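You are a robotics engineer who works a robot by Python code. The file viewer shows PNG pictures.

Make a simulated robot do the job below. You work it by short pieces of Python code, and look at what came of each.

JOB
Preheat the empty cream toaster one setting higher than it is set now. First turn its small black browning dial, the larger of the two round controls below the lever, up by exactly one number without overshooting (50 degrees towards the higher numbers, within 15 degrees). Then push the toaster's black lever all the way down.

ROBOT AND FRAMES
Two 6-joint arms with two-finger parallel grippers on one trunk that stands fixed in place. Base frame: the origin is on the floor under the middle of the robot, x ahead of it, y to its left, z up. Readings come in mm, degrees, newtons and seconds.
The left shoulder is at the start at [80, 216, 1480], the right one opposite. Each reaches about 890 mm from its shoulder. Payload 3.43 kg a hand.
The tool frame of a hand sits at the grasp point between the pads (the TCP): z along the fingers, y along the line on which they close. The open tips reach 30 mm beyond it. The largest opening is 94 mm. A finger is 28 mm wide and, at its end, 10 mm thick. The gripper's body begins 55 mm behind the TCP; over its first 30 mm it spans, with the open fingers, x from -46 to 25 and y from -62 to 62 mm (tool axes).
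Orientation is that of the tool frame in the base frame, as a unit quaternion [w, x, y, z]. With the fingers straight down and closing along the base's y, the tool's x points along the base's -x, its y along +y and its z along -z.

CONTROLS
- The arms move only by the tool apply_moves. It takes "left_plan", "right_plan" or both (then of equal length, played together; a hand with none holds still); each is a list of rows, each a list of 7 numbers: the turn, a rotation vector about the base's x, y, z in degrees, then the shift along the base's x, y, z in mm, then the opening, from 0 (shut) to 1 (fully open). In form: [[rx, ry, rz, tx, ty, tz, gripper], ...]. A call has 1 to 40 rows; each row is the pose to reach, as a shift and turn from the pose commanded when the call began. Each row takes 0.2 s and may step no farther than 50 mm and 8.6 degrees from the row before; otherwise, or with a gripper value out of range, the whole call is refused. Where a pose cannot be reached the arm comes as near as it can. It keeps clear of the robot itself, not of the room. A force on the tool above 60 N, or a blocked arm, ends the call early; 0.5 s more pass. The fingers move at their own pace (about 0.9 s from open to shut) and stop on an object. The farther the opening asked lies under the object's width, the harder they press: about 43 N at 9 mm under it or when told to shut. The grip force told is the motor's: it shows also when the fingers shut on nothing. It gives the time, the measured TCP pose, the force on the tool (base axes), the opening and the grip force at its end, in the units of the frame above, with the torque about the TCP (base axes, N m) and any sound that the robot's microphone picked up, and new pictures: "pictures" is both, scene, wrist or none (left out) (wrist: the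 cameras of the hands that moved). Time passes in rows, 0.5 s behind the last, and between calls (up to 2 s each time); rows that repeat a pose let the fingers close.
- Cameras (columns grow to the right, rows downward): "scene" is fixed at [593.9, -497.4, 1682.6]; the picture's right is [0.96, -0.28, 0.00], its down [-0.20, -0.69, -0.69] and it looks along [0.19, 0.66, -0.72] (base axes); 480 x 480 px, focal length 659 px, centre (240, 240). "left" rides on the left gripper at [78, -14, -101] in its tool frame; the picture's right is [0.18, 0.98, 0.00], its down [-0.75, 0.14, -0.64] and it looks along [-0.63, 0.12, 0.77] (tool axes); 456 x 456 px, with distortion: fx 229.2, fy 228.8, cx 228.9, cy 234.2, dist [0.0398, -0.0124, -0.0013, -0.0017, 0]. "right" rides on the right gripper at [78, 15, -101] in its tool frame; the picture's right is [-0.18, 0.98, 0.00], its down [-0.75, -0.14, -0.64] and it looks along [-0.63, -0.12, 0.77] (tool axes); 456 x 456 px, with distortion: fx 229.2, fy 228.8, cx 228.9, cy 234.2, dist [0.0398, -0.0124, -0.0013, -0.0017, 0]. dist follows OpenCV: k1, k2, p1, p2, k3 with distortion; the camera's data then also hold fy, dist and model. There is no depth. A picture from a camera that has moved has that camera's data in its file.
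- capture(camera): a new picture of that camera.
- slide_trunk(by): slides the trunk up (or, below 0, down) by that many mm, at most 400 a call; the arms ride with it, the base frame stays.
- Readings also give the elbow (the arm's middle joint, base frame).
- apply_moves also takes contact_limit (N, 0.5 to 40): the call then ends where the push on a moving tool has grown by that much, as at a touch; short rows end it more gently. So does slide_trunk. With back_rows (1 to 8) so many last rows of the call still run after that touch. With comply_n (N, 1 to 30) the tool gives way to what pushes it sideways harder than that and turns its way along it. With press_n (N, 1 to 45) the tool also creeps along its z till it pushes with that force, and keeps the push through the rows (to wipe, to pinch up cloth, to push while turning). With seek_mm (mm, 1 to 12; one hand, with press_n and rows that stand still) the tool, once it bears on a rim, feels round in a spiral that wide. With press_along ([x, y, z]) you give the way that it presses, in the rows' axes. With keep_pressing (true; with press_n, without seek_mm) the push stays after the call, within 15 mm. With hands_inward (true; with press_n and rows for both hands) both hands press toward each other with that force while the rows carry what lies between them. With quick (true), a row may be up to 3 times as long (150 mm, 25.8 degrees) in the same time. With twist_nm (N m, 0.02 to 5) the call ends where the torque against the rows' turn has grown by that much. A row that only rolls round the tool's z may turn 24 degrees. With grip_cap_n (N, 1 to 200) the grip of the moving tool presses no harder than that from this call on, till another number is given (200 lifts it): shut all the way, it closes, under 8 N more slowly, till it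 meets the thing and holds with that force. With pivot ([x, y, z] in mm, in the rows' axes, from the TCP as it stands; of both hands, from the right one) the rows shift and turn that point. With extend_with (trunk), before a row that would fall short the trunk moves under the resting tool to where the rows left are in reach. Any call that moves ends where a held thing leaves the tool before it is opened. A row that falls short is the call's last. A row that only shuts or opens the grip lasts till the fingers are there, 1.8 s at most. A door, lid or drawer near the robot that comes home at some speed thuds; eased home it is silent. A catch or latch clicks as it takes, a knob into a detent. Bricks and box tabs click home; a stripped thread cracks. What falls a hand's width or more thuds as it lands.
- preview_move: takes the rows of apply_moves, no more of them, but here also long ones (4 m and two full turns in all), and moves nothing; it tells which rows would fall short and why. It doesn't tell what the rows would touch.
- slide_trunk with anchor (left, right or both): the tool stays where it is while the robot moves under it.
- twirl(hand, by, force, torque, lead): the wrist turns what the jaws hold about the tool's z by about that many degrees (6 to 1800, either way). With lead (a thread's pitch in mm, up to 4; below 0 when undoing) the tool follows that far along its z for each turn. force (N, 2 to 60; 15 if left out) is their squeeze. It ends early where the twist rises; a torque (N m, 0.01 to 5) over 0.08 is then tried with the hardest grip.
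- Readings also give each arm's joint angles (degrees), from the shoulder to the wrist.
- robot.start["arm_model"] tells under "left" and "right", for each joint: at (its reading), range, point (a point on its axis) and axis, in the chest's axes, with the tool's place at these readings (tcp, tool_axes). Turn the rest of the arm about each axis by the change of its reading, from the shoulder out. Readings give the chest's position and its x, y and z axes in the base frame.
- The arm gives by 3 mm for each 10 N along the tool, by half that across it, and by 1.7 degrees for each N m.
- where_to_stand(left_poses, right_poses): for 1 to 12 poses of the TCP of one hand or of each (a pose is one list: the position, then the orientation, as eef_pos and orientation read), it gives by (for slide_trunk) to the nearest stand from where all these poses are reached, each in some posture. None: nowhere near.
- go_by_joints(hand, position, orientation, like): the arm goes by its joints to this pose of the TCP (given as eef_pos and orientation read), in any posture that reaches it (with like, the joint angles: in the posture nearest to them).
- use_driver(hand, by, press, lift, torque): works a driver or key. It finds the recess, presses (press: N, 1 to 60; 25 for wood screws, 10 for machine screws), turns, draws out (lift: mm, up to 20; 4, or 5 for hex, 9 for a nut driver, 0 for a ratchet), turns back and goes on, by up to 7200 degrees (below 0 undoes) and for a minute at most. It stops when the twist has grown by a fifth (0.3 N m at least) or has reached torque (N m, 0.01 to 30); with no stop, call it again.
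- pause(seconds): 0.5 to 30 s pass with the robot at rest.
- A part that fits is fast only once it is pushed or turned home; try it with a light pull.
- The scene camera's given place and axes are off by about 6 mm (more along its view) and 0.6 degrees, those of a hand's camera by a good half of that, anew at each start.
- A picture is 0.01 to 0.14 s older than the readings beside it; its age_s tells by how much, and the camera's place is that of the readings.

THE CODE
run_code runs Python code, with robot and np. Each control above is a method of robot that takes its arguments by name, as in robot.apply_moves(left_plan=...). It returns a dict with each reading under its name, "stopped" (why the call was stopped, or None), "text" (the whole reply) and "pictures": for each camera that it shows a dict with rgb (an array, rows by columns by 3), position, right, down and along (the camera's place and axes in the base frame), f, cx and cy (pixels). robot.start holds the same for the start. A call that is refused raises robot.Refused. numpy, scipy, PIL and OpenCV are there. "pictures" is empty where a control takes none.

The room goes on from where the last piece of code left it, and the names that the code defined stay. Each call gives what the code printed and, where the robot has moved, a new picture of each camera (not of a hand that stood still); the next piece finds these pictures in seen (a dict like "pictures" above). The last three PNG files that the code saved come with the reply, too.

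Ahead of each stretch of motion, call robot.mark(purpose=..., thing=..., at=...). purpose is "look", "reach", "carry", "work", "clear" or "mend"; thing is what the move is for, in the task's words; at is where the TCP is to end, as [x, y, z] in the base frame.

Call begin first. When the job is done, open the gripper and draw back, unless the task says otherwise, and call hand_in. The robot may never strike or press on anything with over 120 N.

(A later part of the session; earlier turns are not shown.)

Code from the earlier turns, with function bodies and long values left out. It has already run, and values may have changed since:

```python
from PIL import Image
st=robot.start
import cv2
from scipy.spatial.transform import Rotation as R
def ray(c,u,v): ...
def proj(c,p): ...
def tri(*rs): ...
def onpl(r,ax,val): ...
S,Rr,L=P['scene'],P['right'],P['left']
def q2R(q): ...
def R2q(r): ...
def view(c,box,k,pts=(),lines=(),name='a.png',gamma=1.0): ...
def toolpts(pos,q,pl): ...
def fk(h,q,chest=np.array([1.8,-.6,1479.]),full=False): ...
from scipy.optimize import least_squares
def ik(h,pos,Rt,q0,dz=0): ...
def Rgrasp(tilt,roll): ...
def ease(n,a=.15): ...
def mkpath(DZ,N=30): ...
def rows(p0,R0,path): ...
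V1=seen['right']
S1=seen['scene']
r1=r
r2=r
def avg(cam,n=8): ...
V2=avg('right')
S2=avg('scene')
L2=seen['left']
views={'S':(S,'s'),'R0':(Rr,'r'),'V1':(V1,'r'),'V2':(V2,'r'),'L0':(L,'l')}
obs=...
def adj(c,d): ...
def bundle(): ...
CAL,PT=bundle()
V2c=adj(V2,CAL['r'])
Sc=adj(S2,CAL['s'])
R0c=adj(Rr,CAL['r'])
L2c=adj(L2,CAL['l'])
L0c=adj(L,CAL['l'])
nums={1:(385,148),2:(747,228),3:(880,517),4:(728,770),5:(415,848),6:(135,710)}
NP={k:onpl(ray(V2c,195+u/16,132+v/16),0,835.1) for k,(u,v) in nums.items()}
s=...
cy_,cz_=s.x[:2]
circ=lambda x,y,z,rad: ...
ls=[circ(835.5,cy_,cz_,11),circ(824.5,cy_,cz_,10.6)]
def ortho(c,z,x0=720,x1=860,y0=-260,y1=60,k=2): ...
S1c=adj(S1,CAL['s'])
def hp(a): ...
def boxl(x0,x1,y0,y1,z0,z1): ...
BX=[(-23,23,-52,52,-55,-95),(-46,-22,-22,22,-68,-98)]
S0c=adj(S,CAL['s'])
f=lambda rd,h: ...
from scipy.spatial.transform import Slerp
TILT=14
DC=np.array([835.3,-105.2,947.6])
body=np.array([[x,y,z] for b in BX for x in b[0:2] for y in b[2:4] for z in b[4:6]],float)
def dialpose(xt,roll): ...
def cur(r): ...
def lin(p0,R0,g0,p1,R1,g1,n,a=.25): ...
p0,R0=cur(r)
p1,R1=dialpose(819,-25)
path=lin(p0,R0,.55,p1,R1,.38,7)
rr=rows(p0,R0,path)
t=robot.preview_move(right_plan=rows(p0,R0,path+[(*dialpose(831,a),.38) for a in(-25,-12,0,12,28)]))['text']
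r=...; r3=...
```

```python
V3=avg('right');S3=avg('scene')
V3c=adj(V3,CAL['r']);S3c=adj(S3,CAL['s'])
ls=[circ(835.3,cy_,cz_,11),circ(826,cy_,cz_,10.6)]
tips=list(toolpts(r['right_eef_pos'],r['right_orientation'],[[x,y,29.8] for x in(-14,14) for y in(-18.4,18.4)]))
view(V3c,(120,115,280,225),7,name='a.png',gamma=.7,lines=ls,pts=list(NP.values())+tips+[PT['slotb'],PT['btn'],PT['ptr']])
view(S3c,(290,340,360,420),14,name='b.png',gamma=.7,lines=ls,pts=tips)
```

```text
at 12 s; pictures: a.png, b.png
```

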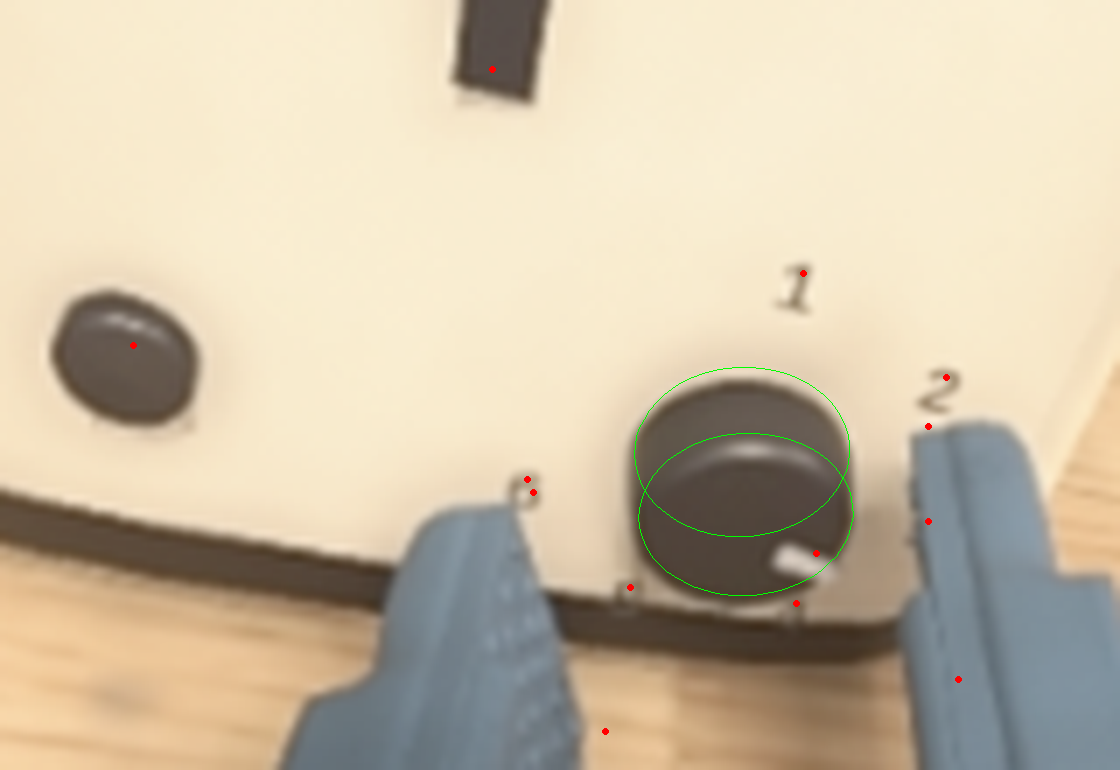

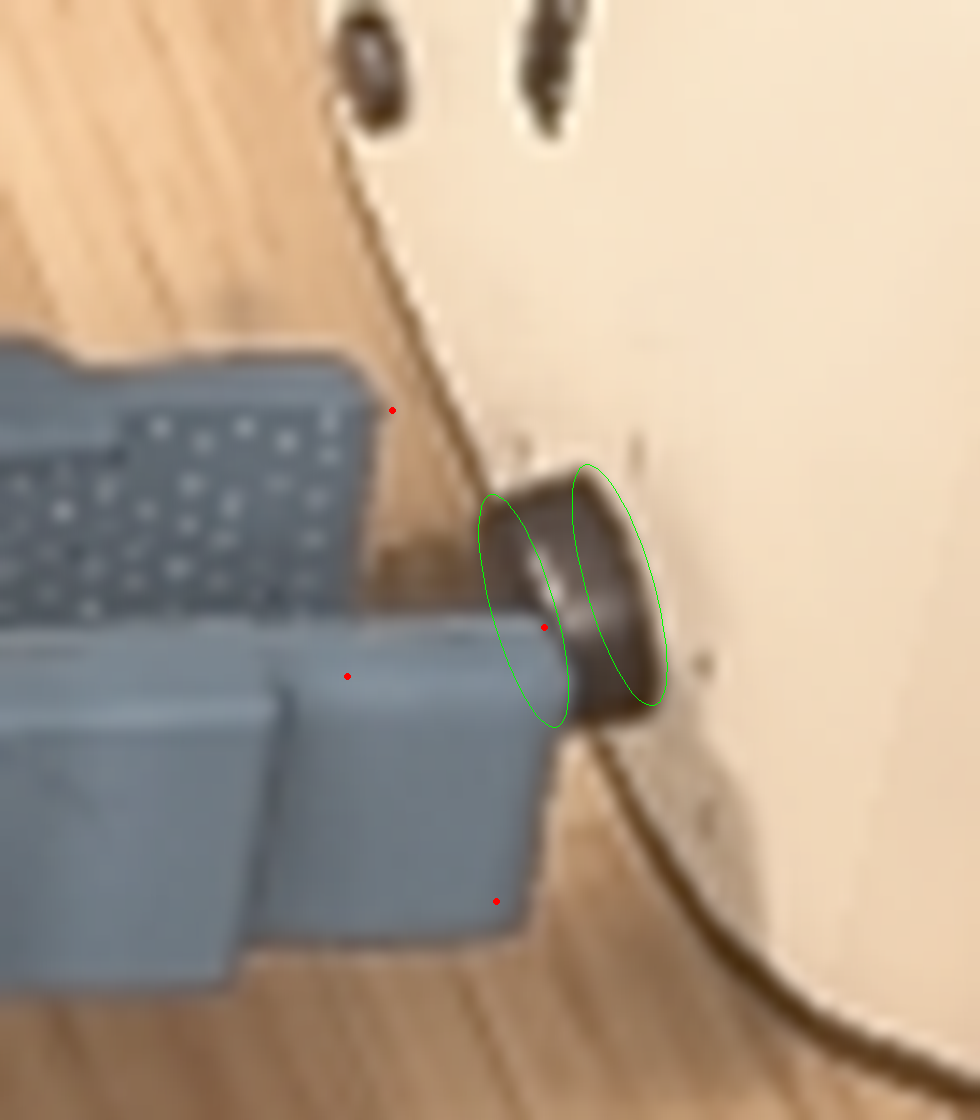

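```python
def camM(c): return np.stack([c['right'],c['down'],c['along']],1)
for rd,c in((st,Rr),(r1,V1),(r2,V2),(r3,V3)):
    p,Rt=cur(rd);print(Rt.T@(c['position']-p),R.from_matrix(Rt.T@camM(c)).as_rotvec(degrees=True))
rc=robot.capture(camera='right');print(rc['text']);print(rc['pictures']['right']['position'],V3['position'])
views['V3']=(V3,'r')
for n,(u,v) in {'slotb':(493,91),'1':(797,289),'2':(939,392),'6':(525,492),'ptr':(805,564),'btn':(126,358)}.items(): obs[n]['V3']=(120+u/7,115+v/7)
CAL,PT=bundle()
```

```text
[  77.47   14.36 -101.46] [-28.82 -34.88  96.12]
[  77.02   15.65 -102.53] [-28.95 -35.09  96.02]
[  79.53   15.95 -102.83] [-28.84 -34.88  95.93]
[  79.62   13.33 -102.92] [-29.22 -34.86  95.89]
taken
[ 708.   -72.1 1050.1] [ 708.   -72.1 1050.1]
[ 2.48 -1.57  8.47 -0.71  0.19  0.35  0.99 -1.66 -1.22 -0.36  0.39 -0.22
 -1.04  2.65  0.18 -0.22 -0.12 -0.05 13.98 25.7  30.21] rms 0.628332376960694 max 1.7502025191474977
slotb [836.45 -75.84 979.81] [1.01 0.47 0.9 ]
slott [ 837.25  -76.66 1071.19] [1.35 0.94 1.74]
1 [ 835.18 -105.07  968.76] [0.94 0.42 0.86]
2 [ 835.37 -121.98  960.69] [1.   0.46 0.86]
3 [ 835.46 -127.14  943.29] [1.22 0.62 1.13]
6 [835.35 -84.74 938.75] [1.12 0.48 1.02]
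ptr [ 824.16 -112.18  945.83] [1.05 0.5  0.99]
btn [834.14 -47.07 947.28] [1.13 0.7  1.03]
knot [ 779.7  -160.32  911.73] [1.33 1.12 3.2 ]
fr1 [ 880.57  -24.3  1097.04] [1.77 1.35 1.79]
fr2 [ 879.8  -125.66 1097.12] [1.45 0.96 1.63]
ccorner [732.07  49.64 904.16] [1.48 2.55 3.83]
at 12 s; pictures: none, as the robot has not moved
```

```python
HV={'R0':(st,Rr),'V1':(r1,V1),'V2':(r2,V2),'V3':(r3,V3)}
m_t=np.array([78,14.7,-101.3]);m_R=R.from_matrix([cur(rd)[1].T@camM(c) for rd,c in HV.values()]).mean().as_matrix()
FG=[('V2','h',(1,-1),(140+337/8,120+549/8)),('V2','h',(1,1),(140+971/8,120+440/8)),('V1','h',(-1,-1),(155+232/6,90+778/6)),
('V3','h',(1,-1),(120+513/7,115+506/7)),('V3','h',(1,1),(120+911/7,115+435/7)),('V3','h',(-1,-1),(120+584/7,115+730/7)),('R0','h',(1,1),(265+186/6,150+117/6)),
('V2','s',(1,-1),(250+392/10,330+352/10)),('V2','s',(-1,-1),(250+345/10,330+473/10)),('V2','s',(1,1),(250+540/10,330+718/10)),
('V1','s',(1,-1),(200+597/6,230+175/6)),('V1','s',(-1,-1),(200+558/6,230+283/6)),('V1','s',(1,1),(200+708/6,230+402/6)),
('V3','s',(1,-1),(290+383/14,340+405/14)),('V3','s',(1,1),(290+540/14,340+616/14))]
def bundle2():
    names=list(obs);hv=list(HV);n=len(hv)
    X0=np.concatenate([tri(*[ray(views[v][0],*uv) for v,uv in obs[k].items()])[0] for k in names])
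    def unpack(x):
        cams={'S':adj(S,x[:6]),'L0':adj(L,x[12:18])};T={}
        for i,k in enumerate(hv):
            d=x[21+6*i:27+6*i];p,Rt=cur(HV[k][0]);p=p+d[:3];Rt=R.from_rotvec(d[3:],degrees=True).as_matrix()@Rt;T[k]=(p,Rt)
            M=Rt@m_R;c=dict(HV[k][1]);c.update(position=p+Rt@m_t,right=M[:,0],down=M[:,1],along=M[:,2]);cams[k]=adj(c,x[6:12])
        return cams,T,x[21+6*n:].reshape(-1,3)
    def f(x):
        cams,T,X=unpack(x);fg=x[18:21]
        res=[x[:6]/[5,5,8,.5,.5,.5],x[6:12]/[2.5,2.5,3,.3,.3,.3],x[12:18]/[2.5,2.5,3,.3,.3,.3],(fg-[13.5,0,30])/[1,.7,.7]]
        for i,k in enumerate(hv):
            res+=[x[21+6*i:27+6*i]/[.9,.9,.9,.15,.15,.15],(T[k][0]+T[k][1]@m_t-HV[k][1]['position'])/.9,R.from_matrix(T[k][1]@m_R@camM(HV[k][1]).T).as_rotvec(degrees=True)/.15]
        for k,p in zip(names,X):
            for v,uv in obs[k].items(): res.append((proj(cams[v],p)[0]-uv)/.5)
        for k,w,(a,b),uv in FG:
            p=T[k][0]+T[k][1]@np.array([a*fg[0],b*(HV[k][0]['right_gripper_width']/2+fg[1]),fg[2]])
            res.append((proj(cams[k if w=='h' else 'S'],p)[0]-uv)/.7)
        return np.concatenate(res)
    s=least_squares(f,np.r_[np.zeros(18),13.5,0,30,np.zeros(6*n),X0],loss='soft_l1')
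    cams,T,X=unpack(s.x);print(s.x[:21],'rms',np.sqrt(np.mean(s.fun**2)),np.abs(s.fun).max())
    for k in hv: print(k,T[k][0],cur(HV[k][0])[0])
    for k,p in zip(names,X): print(k,p)
    return cams,T,dict(zip(names,X)),s.x
CAMS,T,PT,XB=bundle2()
ang=lambda k:np.radians(50*(k-1))
DC=np.mean([PT[str(k)]-22*np.array([0,-np.sin(ang(k)),np.cos(ang(k))]) for k in(1,2,3,6)],0);print('dial',DC)
p,Rt=T['V3'];print('tip centre',p+30*Rt[:,2],'top corners',[p+Rt@[14,y,30] for y in(-18,18)])
```

```text
[ 1.02  6.37 -0.16 -0.07  0.14  0.1   2.34  0.04 -5.88 -0.09  0.09 -0.14
 -0.3   2.12  0.43 -0.19 -0.05 -0.01 13.31  0.7  30.03] rms 0.467359160044808 1.9599220487867701
R0 [ 682.09 -216.4  1162.96] [ 681.9 -216.  1163. ]
V1 [ 749.98 -106.02 1162.95] [ 751.  -105.4 1163.4]
V2 [ 750.25 -106.37  964.56] [ 750.9 -105.9  963.8]
V3 [ 788.61 -101.69  953.19] [ 789.1 -103.2  952.3]
slotb [835.86 -75.57 981.21]
slott [ 836.44  -76.9  1072.67]
1 [ 834.56 -105.21  969.93]
2 [ 834.73 -122.3   961.84]
3 [ 835.1  -127.17  943.24]
6 [834.97 -84.31 939.45]
ptr [ 823.54 -112.28  946.57]
btn [833.77 -45.95 948.13]
knot [ 779.6  -159.6   909.76]
fr1 [ 879.65  -24.24 1099.62]
fr2 [ 879.16 -126.58 1099.15]
ccorner [730.37  50.92 906.05]
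dial [ 834.84 -105.29  947.41]
tip centre [ 817.75 -104.73  946.73] top corners [array([821.07, -82.65, 951.35]), array([ 821.08, -115.21,  966.71])]
at 12 s; pictures: none, as the robot has not moved
```

```python
d=np.array([12.9,-.55,.9])
r=robot.apply_moves(right_plan=[[0,0,0,*map(float,d*s),.38] for s in(.35,.7,.9,1)],contact_limit=3)
print(r['stopped'],r['right_eef_pos'],r['right_wrist_force'],r['right_ft_torque'])
if r['stopped'] is None:
    r=robot.apply_moves(right_plan=[[0,0,0,0,0,0,0]],grip_cap_n=20);print(r['text'])
r4=r
```

```text
None [802.1, -102.2, 953.5] [-0.6, -0.3, -0.2] [-0.03, 0.04, 0.01]
time_s: 15.0
left_eef_pos: [666.0, 67.0, 970.1]
left_orientation: [-0.001, 0.0, 1.0, 0.0]
left_wrist_force: [1.1, 0.2, 1.0]
left_mean force: [0.15, 0.28, -0.07]
left_ft_torque: [-0.03, -0.02, 0.02]
left_gripper_width: 94.0
left_finger_force: 0.1
left_joint angles: [-14.3, 49.6, 0.0, 65.5, 0.0, -115.1, 14.3]
left_elbow: [370.6, 141.9, 1073.7]
right_eef_pos: [801.8, -102.3, 954.7]
right_orientation: [0.172, 0.769, 0.135, 0.6]
right_wrist_force: [-1.1, 0.2, 0.1]
right_mean force: [-0.63, 0.46, 0.27]
right_ft_torque: [0.03, 0.01, 0.03]
right_gripper_width: 22.9
right_finger_force: 16.8
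right_joint angles: [-14.4, 31.4, 0.0, 67.0, -44.3, -29.3, -160.9]
right_elbow: [293.0, -158.5, 991.5]
right joints allow a turn about the tool's z of: [330.0, -10.0]
trunk travel left (down, up): [-611.0, 229.0]
chest position: [0.6, 0.5, 1279.1]
chest axes: [[1.0, 0.0001, -0.0003], [-0.0001, 1.0, -0.0001], [0.0003, 0.0001, 1.0]]
at 15 s; pictures: scene, right
```

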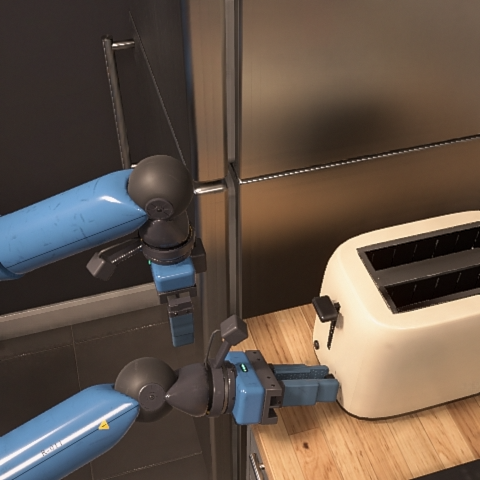

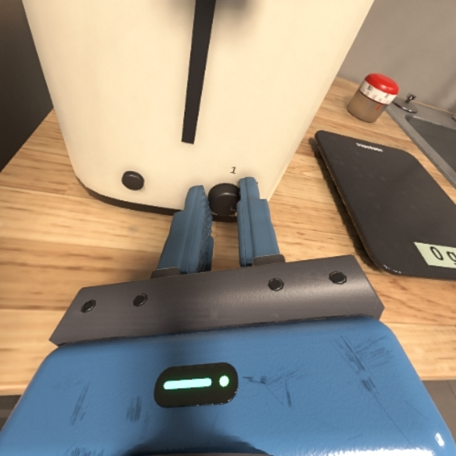

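```python
V4=avg('right');S4=avg('scene')
view(V4,(175,155,275,240),11,name='a.png',gamma=.5)
view(S4,(290,340,360,420),12,name='b.png',gamma=.7)
```

```text
at 15 s; pictures: a.png, b.png
```

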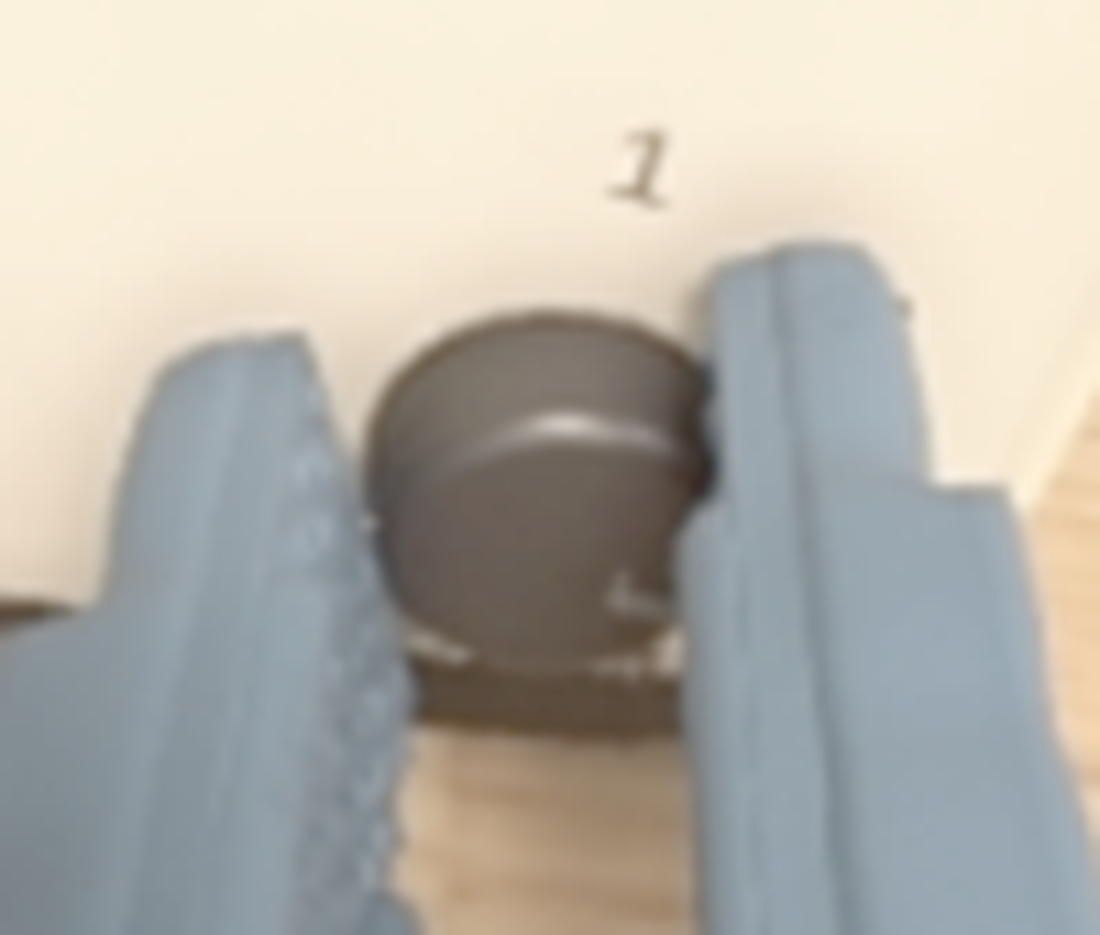

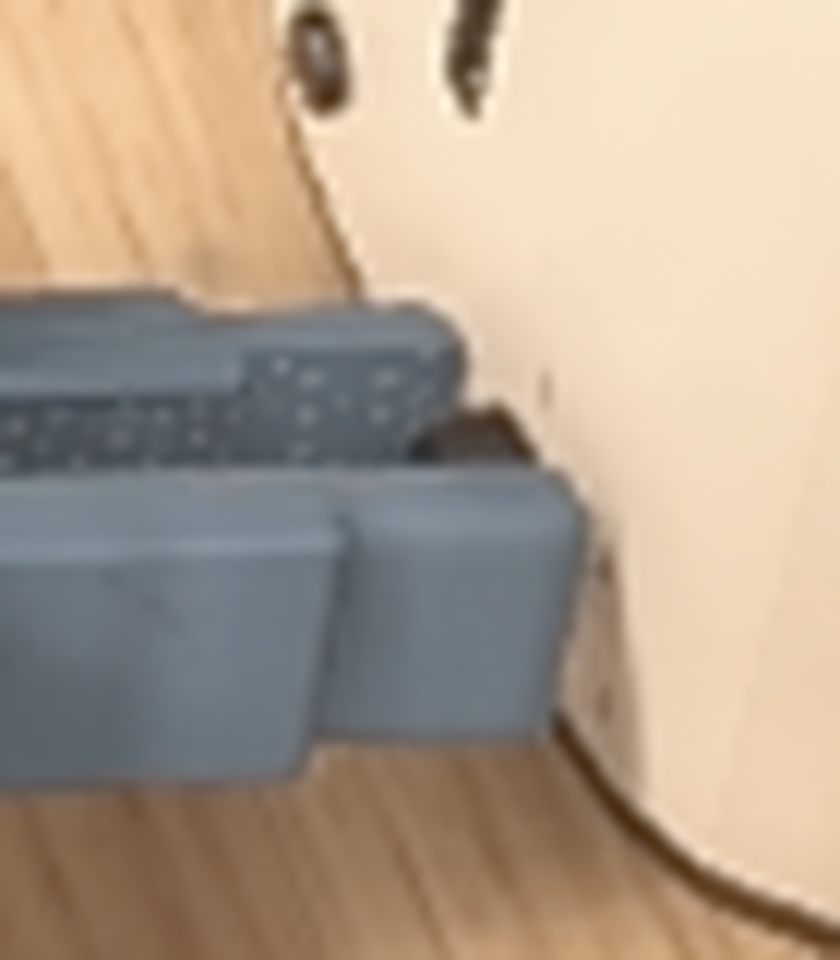

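```python
pv=30*Rgrasp(TILT,-25)[:,2];print(pv)
robot.mark(purpose='work',thing="toaster's browning dial",at=[float(x) for x in dialpose(830.7,25)[0]])
r=robot.apply_moves(right_plan=[[float(50*s),0,0,0,0,0,0] for s in ease(10,.25)],pivot=[float(x) for x in pv],contact_limit=15)
print(r['text']);r5=r
print('turned',R.from_matrix(cur(r5)[1]@cur(r4)[1].T).as_rotvec(degrees=True))
V5=avg('right');S5=avg('scene')
view(V5,(175,155,275,240),11,name='a.png',gamma=.5)
```

```text
[29.11 -3.07 -6.58]
time_s: 17.4
left_eef_pos: [666.1, 67.4, 970.0]
left_orientation: [-0.001, 0.0, 1.0, 0.0]
left_wrist_force: [-0.3, -0.2, -0.2]
left_ft_torque: [0.0, -0.02, 0.02]
left_gripper_width: 94.0
left_finger_force: 0.1
left_joint angles: [-14.3, 49.6, 0.0, 65.5, 0.0, -115.1, 14.3]
left_elbow: [371.5, 140.5, 1073.4]
right_eef_pos: [801.4, -108.2, 953.7]
right_orientation: [-0.17, 0.771, -0.131, 0.6]
right_wrist_force: [-0.3, 2.7, 0.1]
right_ft_torque: [0.01, 0.05, 0.14]
right_gripper_width: 22.9
right_finger_force: 16.1
right_joint angles: [-9.3, 29.5, 0.0, 70.4, -7.7, -22.8, -146.6]
right_elbow: [287.3, -183.2, 984.1]
right joints allow a turn about the tool's z of: [320.0, -20.0]
trunk travel left (down, up): [-611.0, 229.0]
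chest position: [1.1, 0.1, 1281.0]
chest axes: [[1.0, 0.0002, -0.0005], [-0.0002, 1.0, -0.0002], [0.0005, 0.0002, 1.0]]
heard: click
turned [50.05  0.19  0.04]
at 17 s; pictures: scene, right, a.png
```

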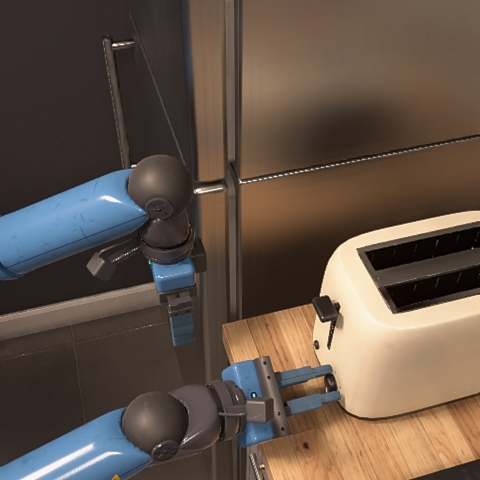

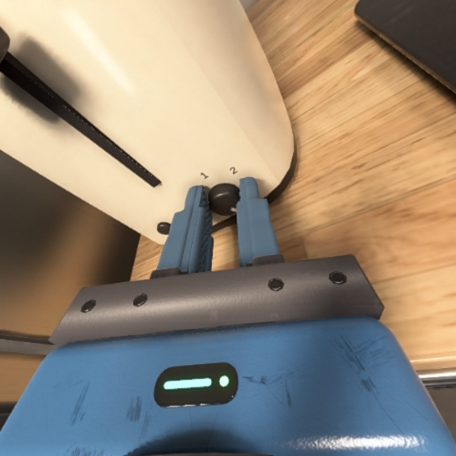

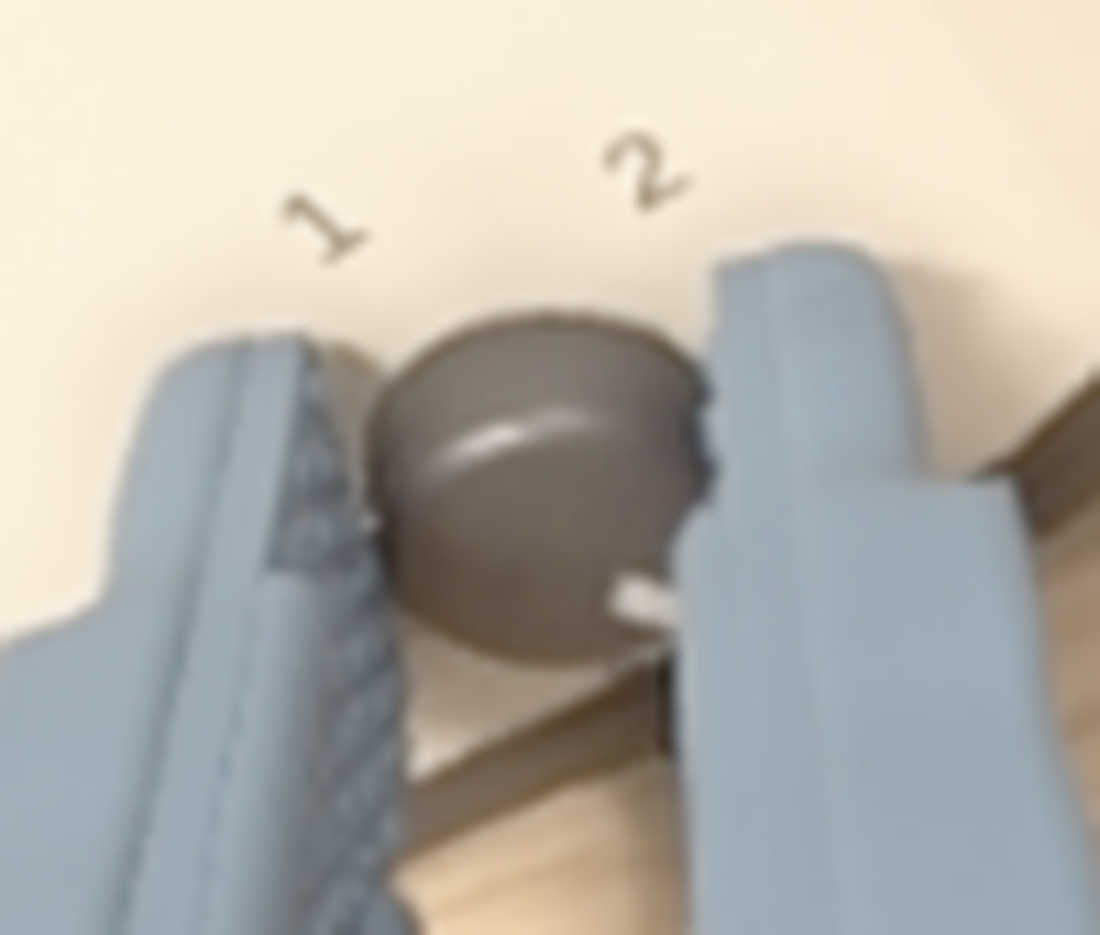

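```python
robot.mark(purpose='clear',thing="toaster's browning dial",at=[773.5,-108.2,960.])
r=robot.apply_moves(right_plan=[[0,0,0,0,0,0,.38],[0,0,0,-6,0,0,.38],[0,0,0,-18,0,2,.38],[0,0,0,-28,0,6,.38]])
print(r['text']);r6=r
V6=avg('right');S6=avg('scene')
V6c=adj(V6,XB[6:12]);S6c=adj(S6,XB[:6])
def face(c,x,k=12,h=32,gamma=.6):
    Z,Y=np.meshgrid(DC[2]+np.arange(h,-h,-1/k),DC[1]+np.arange(h,-h,-1/k),indexing='ij')
    uv=proj(c,np.stack([np.full(Y.size,x),Y.ravel(),Z.ravel()],1)).reshape(*Y.shape,2).astype(np.float32)-.5
    return (255*(cv2.remap(c['rgb'],uv[...,0],uv[...,1],cv2.INTER_CUBIC)/255.)**gamma).astype(np.uint8)
Image.fromarray(np.hstack([face(CAMS['V2'],823.5),face(V6c,823.5)])).save('a.png')
LB=boxl(811,833,-93.5,-60,1062,1073)
view(CAMS['V1'],(185,210,245,270),14,name='b.png',lines=LB,gamma=.6)
view(S6c,(300,285,360,405),10,name='c.png',lines=LB,gamma=.6)
```

```text
time_s: 19.4
left_eef_pos: [665.9, 66.9, 970.1]
left_orientation: [-0.001, 0.0, 1.0, 0.0]
left_wrist_force: [0.7, 0.4, 0.0]
left_ft_torque: [-0.01, 0.0, -0.01]
left_gripper_width: 94.0
left_finger_force: 0.0
left_joint angles: [-14.3, 49.6, 0.0, 65.5, 0.0, -115.1, 14.3]
left_elbow: [372.2, 139.5, 1073.7]
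right_eef_pos: [773.6, -108.8, 960.8]
right_orientation: [-0.171, 0.771, -0.132, 0.599]
right_wrist_force: [0.4, -0.2, 0.5]
right_ft_torque: [0.0, 0.01, 0.0]
right_gripper_width: 35.7
right_finger_force: 0.1
right_joint angles: [-9.8, 24.6, 0.0, 79.4, -7.5, -27.1, -146.9]
right_elbow: [263.8, -182.8, 963.8]
right joints allow a turn about the tool's z of: [320.0, -20.0]
trunk travel left (down, up): [-611.0, 229.0]
chest position: [0.9, -0.2, 1281.0]
chest axes: [[1.0, 0.0, -0.0003], [0.0, 1.0, 0.0], [0.0003, 0.0, 1.0]]
at 19 s; pictures: scene, right, a.png, b.png, c.png
```

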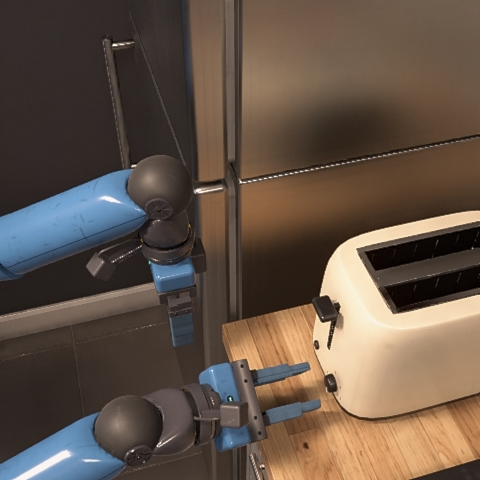

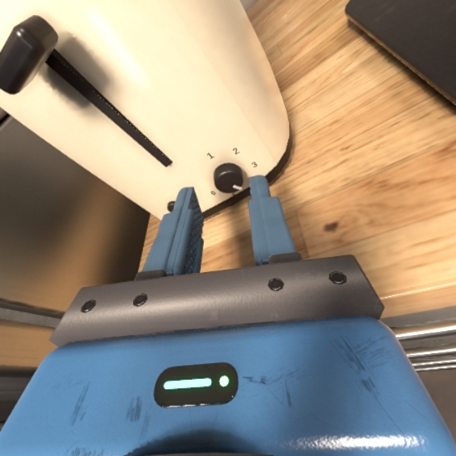

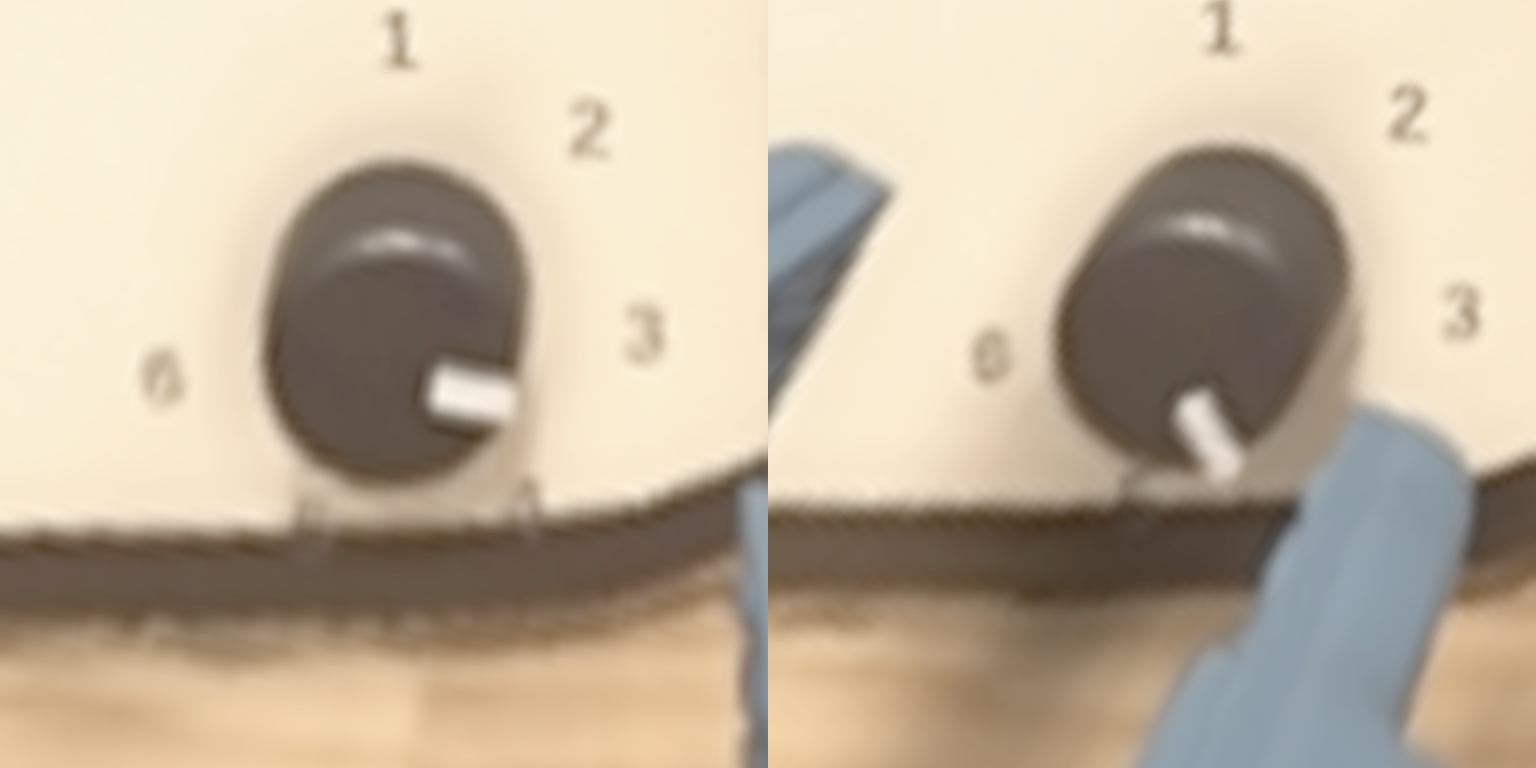

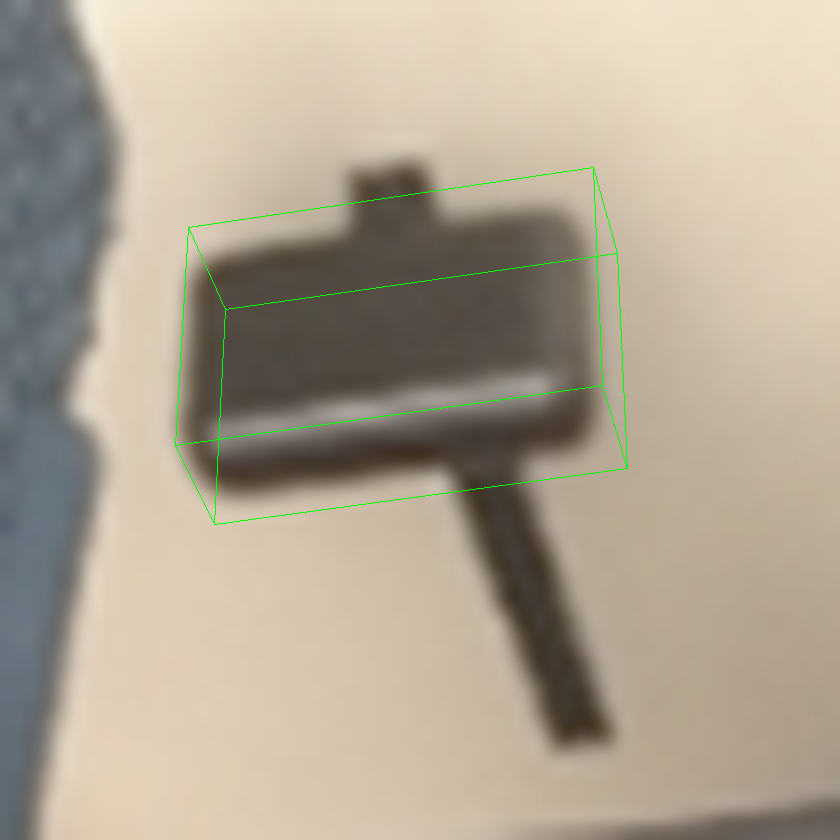

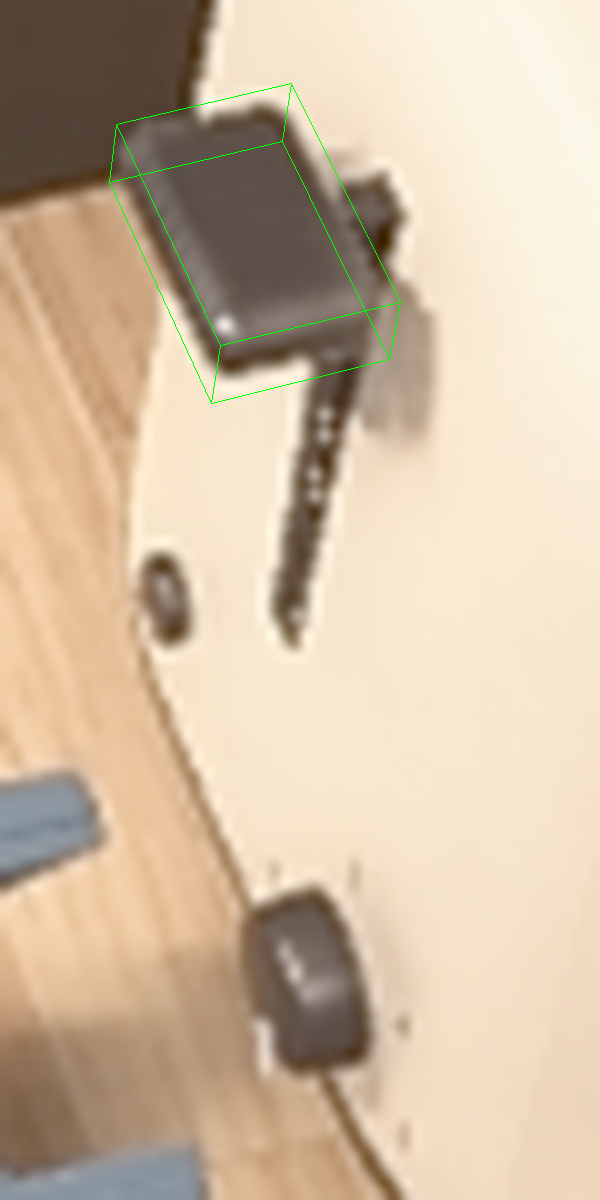

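```python
from scipy.interpolate import PchipInterpolator
p0,R0=cur(r);RL=Rgrasp(20,0);tipL=np.array([-14,0,30.])
c0=p0+R0@tipL;print(c0)
W=np.array([c0,[793,-92,1010],[792.5,-79,1062],[798,-76.5,1084],[810,-76,1089],[821,-76,1083]])
sW=np.r_[0,np.cumsum(np.linalg.norm(np.diff(W,axis=0),axis=1))];cs=PchipInterpolator(sW/sW[-1],W)
sl=Slerp([0,1],R.from_matrix([R0,RL]))
path=[]
for s in [.05,.16,.31,.46,.6,.71,.8,.88,.95,1.]:
    Rt=sl(min(1,s/.7)).as_matrix();p=cs(s)-Rt@tipL;path.append((p,Rt,max(0,.38*(1-s/.55))))
    print(cs(s),p+Rt@[14,0,30])
rr=rows(p0,R0,path);pe=path[-1][0]
t=robot.preview_move(right_plan=rows(p0,R0,path+[(pe-[0,0,dz],RL,0) for dz in(30,60,100)]))['text'];print(t)
if 'every row' in t:
    robot.mark(purpose='reach',thing="toaster's black lever",at=[float(x) for x in pe])
    r=robot.apply_moves(right_plan=rr);print(r['text'],pe);r7=r
    V7=avg('right');S7=avg('scene')
    view(V7,(150,110,310,280),6,name='a.png',gamma=.7)
    view(S7,(270,260,370,400),7,name='b.png',gamma=.7)
```

```text
[799.2  -99.92 941.78]
[798.07 -99.45 950.32] [ 805.19 -110.1   975.21]
[795.81 -97.78 969.01] [ 803.35 -106.69  994.46]
[793.61 -94.45 994.33] [ 801.72 -100.92 1020.33]
[ 792.85  -90.06 1019.44] [ 801.53  -94.06 1045.76]
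[ 792.58  -83.47 1042.66] [ 801.79  -85.14 1069.05]
[ 792.5   -79.18 1060.83] [ 802.08  -79.18 1087.14]
[ 794.88  -77.19 1077.12] [ 804.46  -77.19 1103.43]
[ 801.69  -76.23 1086.67] [ 811.26  -76.23 1112.98]
[ 813.56  -76.   1088.35] [ 823.13  -76.   1114.66]
[ 821.  -76. 1083.] [ 830.58  -76.   1109.31]
every row is in reach
time_s: 21.7
left_eef_pos: [666.1, 66.8, 970.0]
left_orientation: [-0.001, 0.0, 1.0, 0.0]
left_wrist_force: [0.2, 0.4, 1.3]
left_ft_torque: [-0.01, -0.01, 0.0]
left_gripper_width: 94.0
left_finger_force: 0.1
left_joint angles: [-14.3, 49.6, 0.0, 65.5, 0.0, -115.0, 14.3]
left_elbow: [372.2, 139.5, 1073.7]
right_eef_pos: [798.4, -75.2, 1108.3]
right_orientation: [0.001, 0.818, 0.001, 0.575]
right_wrist_force: [-0.8, 0.3, -0.2]
right_ft_torque: [0.01, -0.02, -0.04]
right_gripper_width: 0.0
right_finger_force: 0.1
right_joint angles: [-14.9, 40.0, 0.0, 84.8, -16.9, -56.4, -165.6]
right_elbow: [334.0, -147.1, 1027.5]
right joints allow a turn about the tool's z of: [330.0, 0.0]
trunk travel left (down, up): [-611.0, 229.0]
chest position: [1.0, -0.3, 1281.0]
chest axes: [[1.0, 0.0, -0.0004], [0.0, 1.0, 0.0001], [0.0004, -0.0001, 1.0]] [ 797.6   -76.   1106.42]
at 22 s; pictures: scene, right, a.png, b.png
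```

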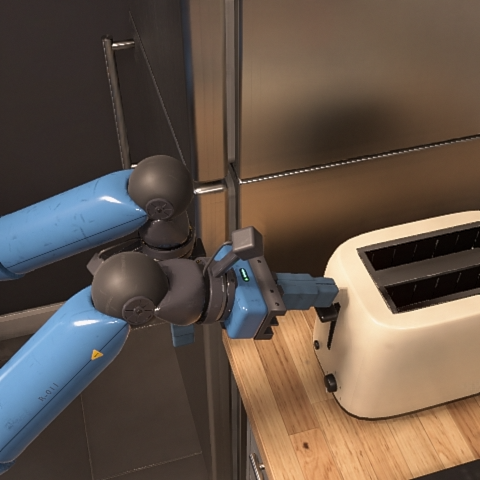

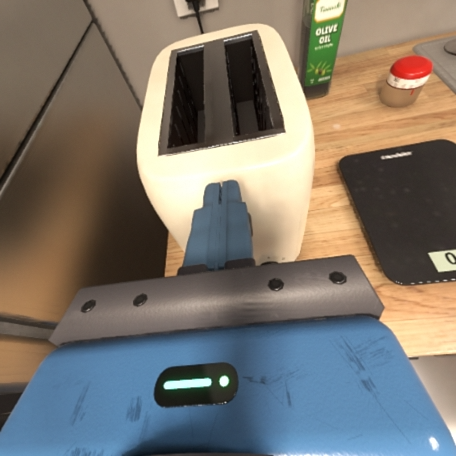

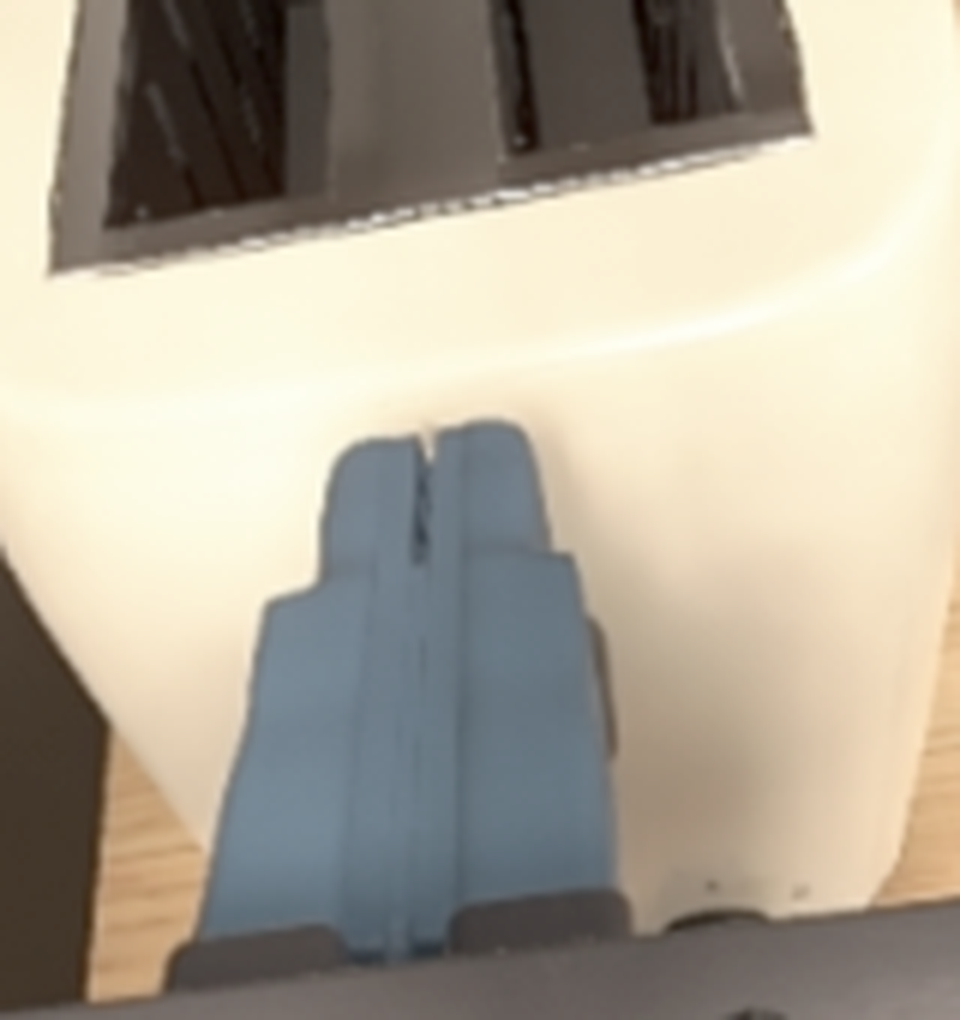

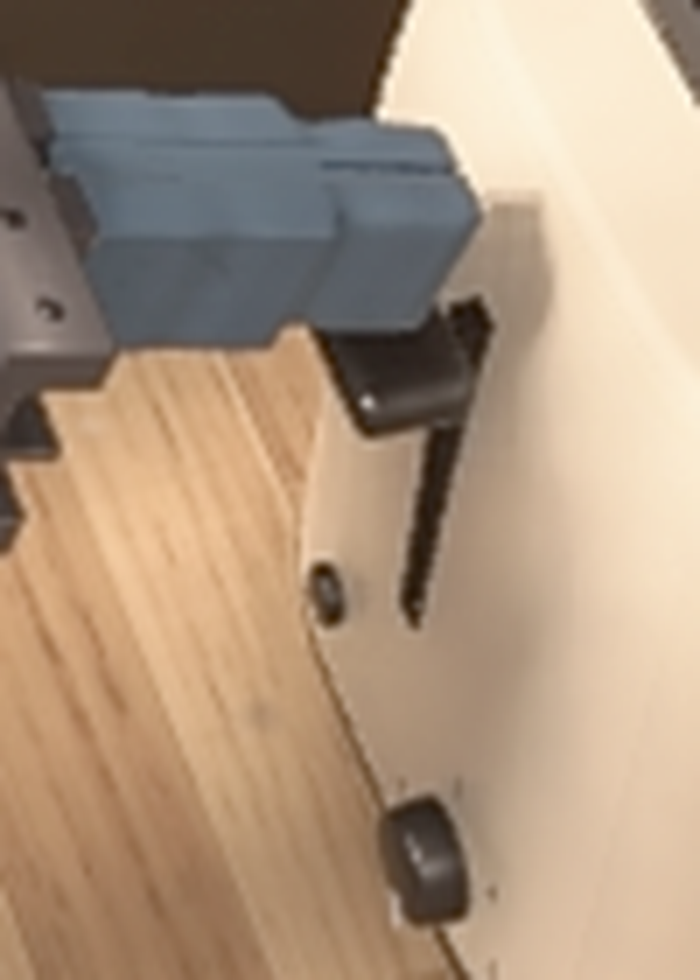

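```python
robot.mark(purpose='work',thing="toaster's black lever",at=[797.,-76.,1020.])
plan=[[0,0,0,float(-1.2*min(1,dz/10)),float(-.7*min(1,dz/10)),float(-dz),0] for dz in np.arange(5,106,5)]
r=robot.apply_moves(right_plan=plan,contact_limit=18);print(r['text']);r8=r
V8=avg('right',3);S8=avg('scene',3)
view(S8,(270,260,370,420),7,name='b.png',gamma=.7)
```

```text
time_s: 26.6
left_eef_pos: [666.2, 67.0, 970.2]
left_orientation: [-0.001, 0.0, 1.0, 0.0]
left_wrist_force: [-0.4, 0.3, 0.1]
left_ft_torque: [0.04, -0.02, -0.02]
left_gripper_width: 94.0
left_finger_force: 0.0
left_joint angles: [-14.3, 49.7, 0.0, 65.4, 0.0, -115.0, 14.3]
left_elbow: [372.2, 139.5, 1073.7]
right_eef_pos: [797.4, -74.5, 1019.3]
right_orientation: [0.0, 0.811, 0.003, 0.586]
right_wrist_force: [-0.1, -0.5, 2.9]
right_ft_torque: [0.03, -0.08, -0.01]
right_gripper_width: 0.0
right_finger_force: 0.1
right_joint angles: [-14.9, 33.8, 0.0, 78.2, -20.9, -42.8, -159.8]
right_elbow: [305.2, -155.1, 999.1]
right joints allow a turn about the tool's z of: [330.0, -10.0]
trunk travel left (down, up): [-612.0, 228.0]
chest position: [0.8, -0.1, 1280.8]
chest axes: [[1.0, 0.0, 0.0], [0.0, 1.0, -0.0001], [0.0, 0.0001, 1.0]]
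stopped in row 21 (right hand): the force on the tool changed by as much as was asked; the commanded pose now lies on the row's line, as far along as the tool got
at 27 s; pictures: scene, right, b.png
```

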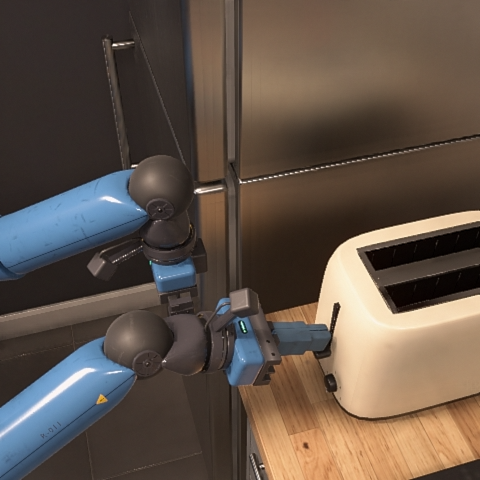

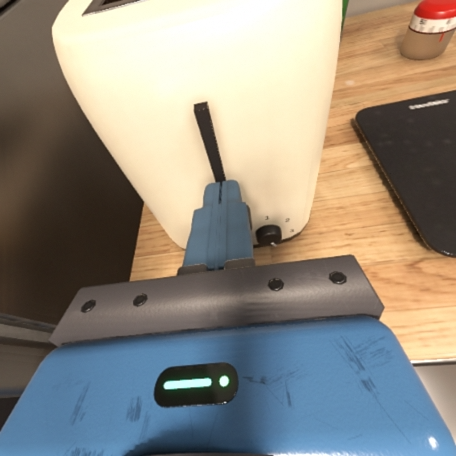

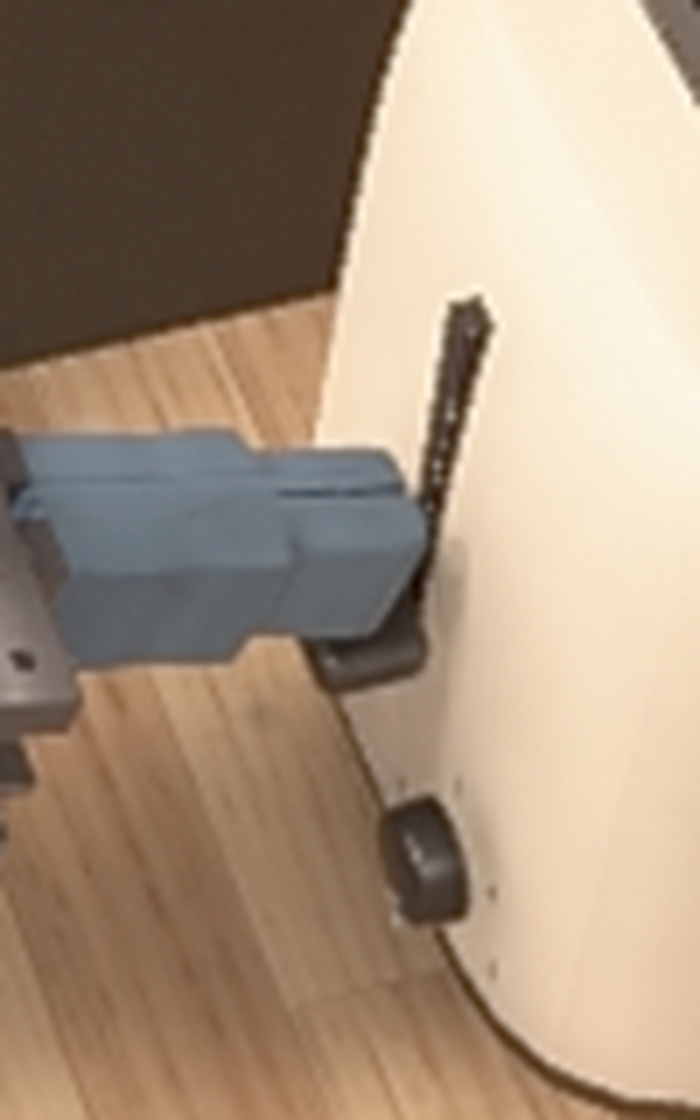

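```python
S8c=adj(S8,XB[:6])
print(onpl(ray(S8c,322.5,317.3),1,-89),onpl(ray(S8c,317.3,353.9),1,-89))
print(onpl(ray(S8c,300+232/10,285+373/10),1,-91),onpl(ray(S8c,270+335/7,260+692/7),1,-91))
p,Rt=cur(r);print('finger corner',p+Rt@tipL)
V8c=adj(V8,XB[6:12]);print('slot top',onpl(ray(V8c,200.5,103),0,835.5))
view(S8c,(300,320,360,400),12,name='a.png',lines=boxl(811.5,831,-92,-61,985,995),pts=[PT['slotb']],gamma=.6)
Image.fromarray(np.vstack([S7['rgb'][215:320,350:480],S8['rgb'][215:320,350:480]])).resize((780,1260),Image.LANCZOS).save('b.png')
```

```text
[ 813.53  -89.   1070.6 ] [813.93 -89.   996.31]
[ 814.32  -91.   1063.35] [814.65 -91.   988.05]
finger corner [821.49 -74.46 996.59]
slot top [ 835.5   -76.53 1070.83]
at 27 s; pictures: a.png, b.png
```

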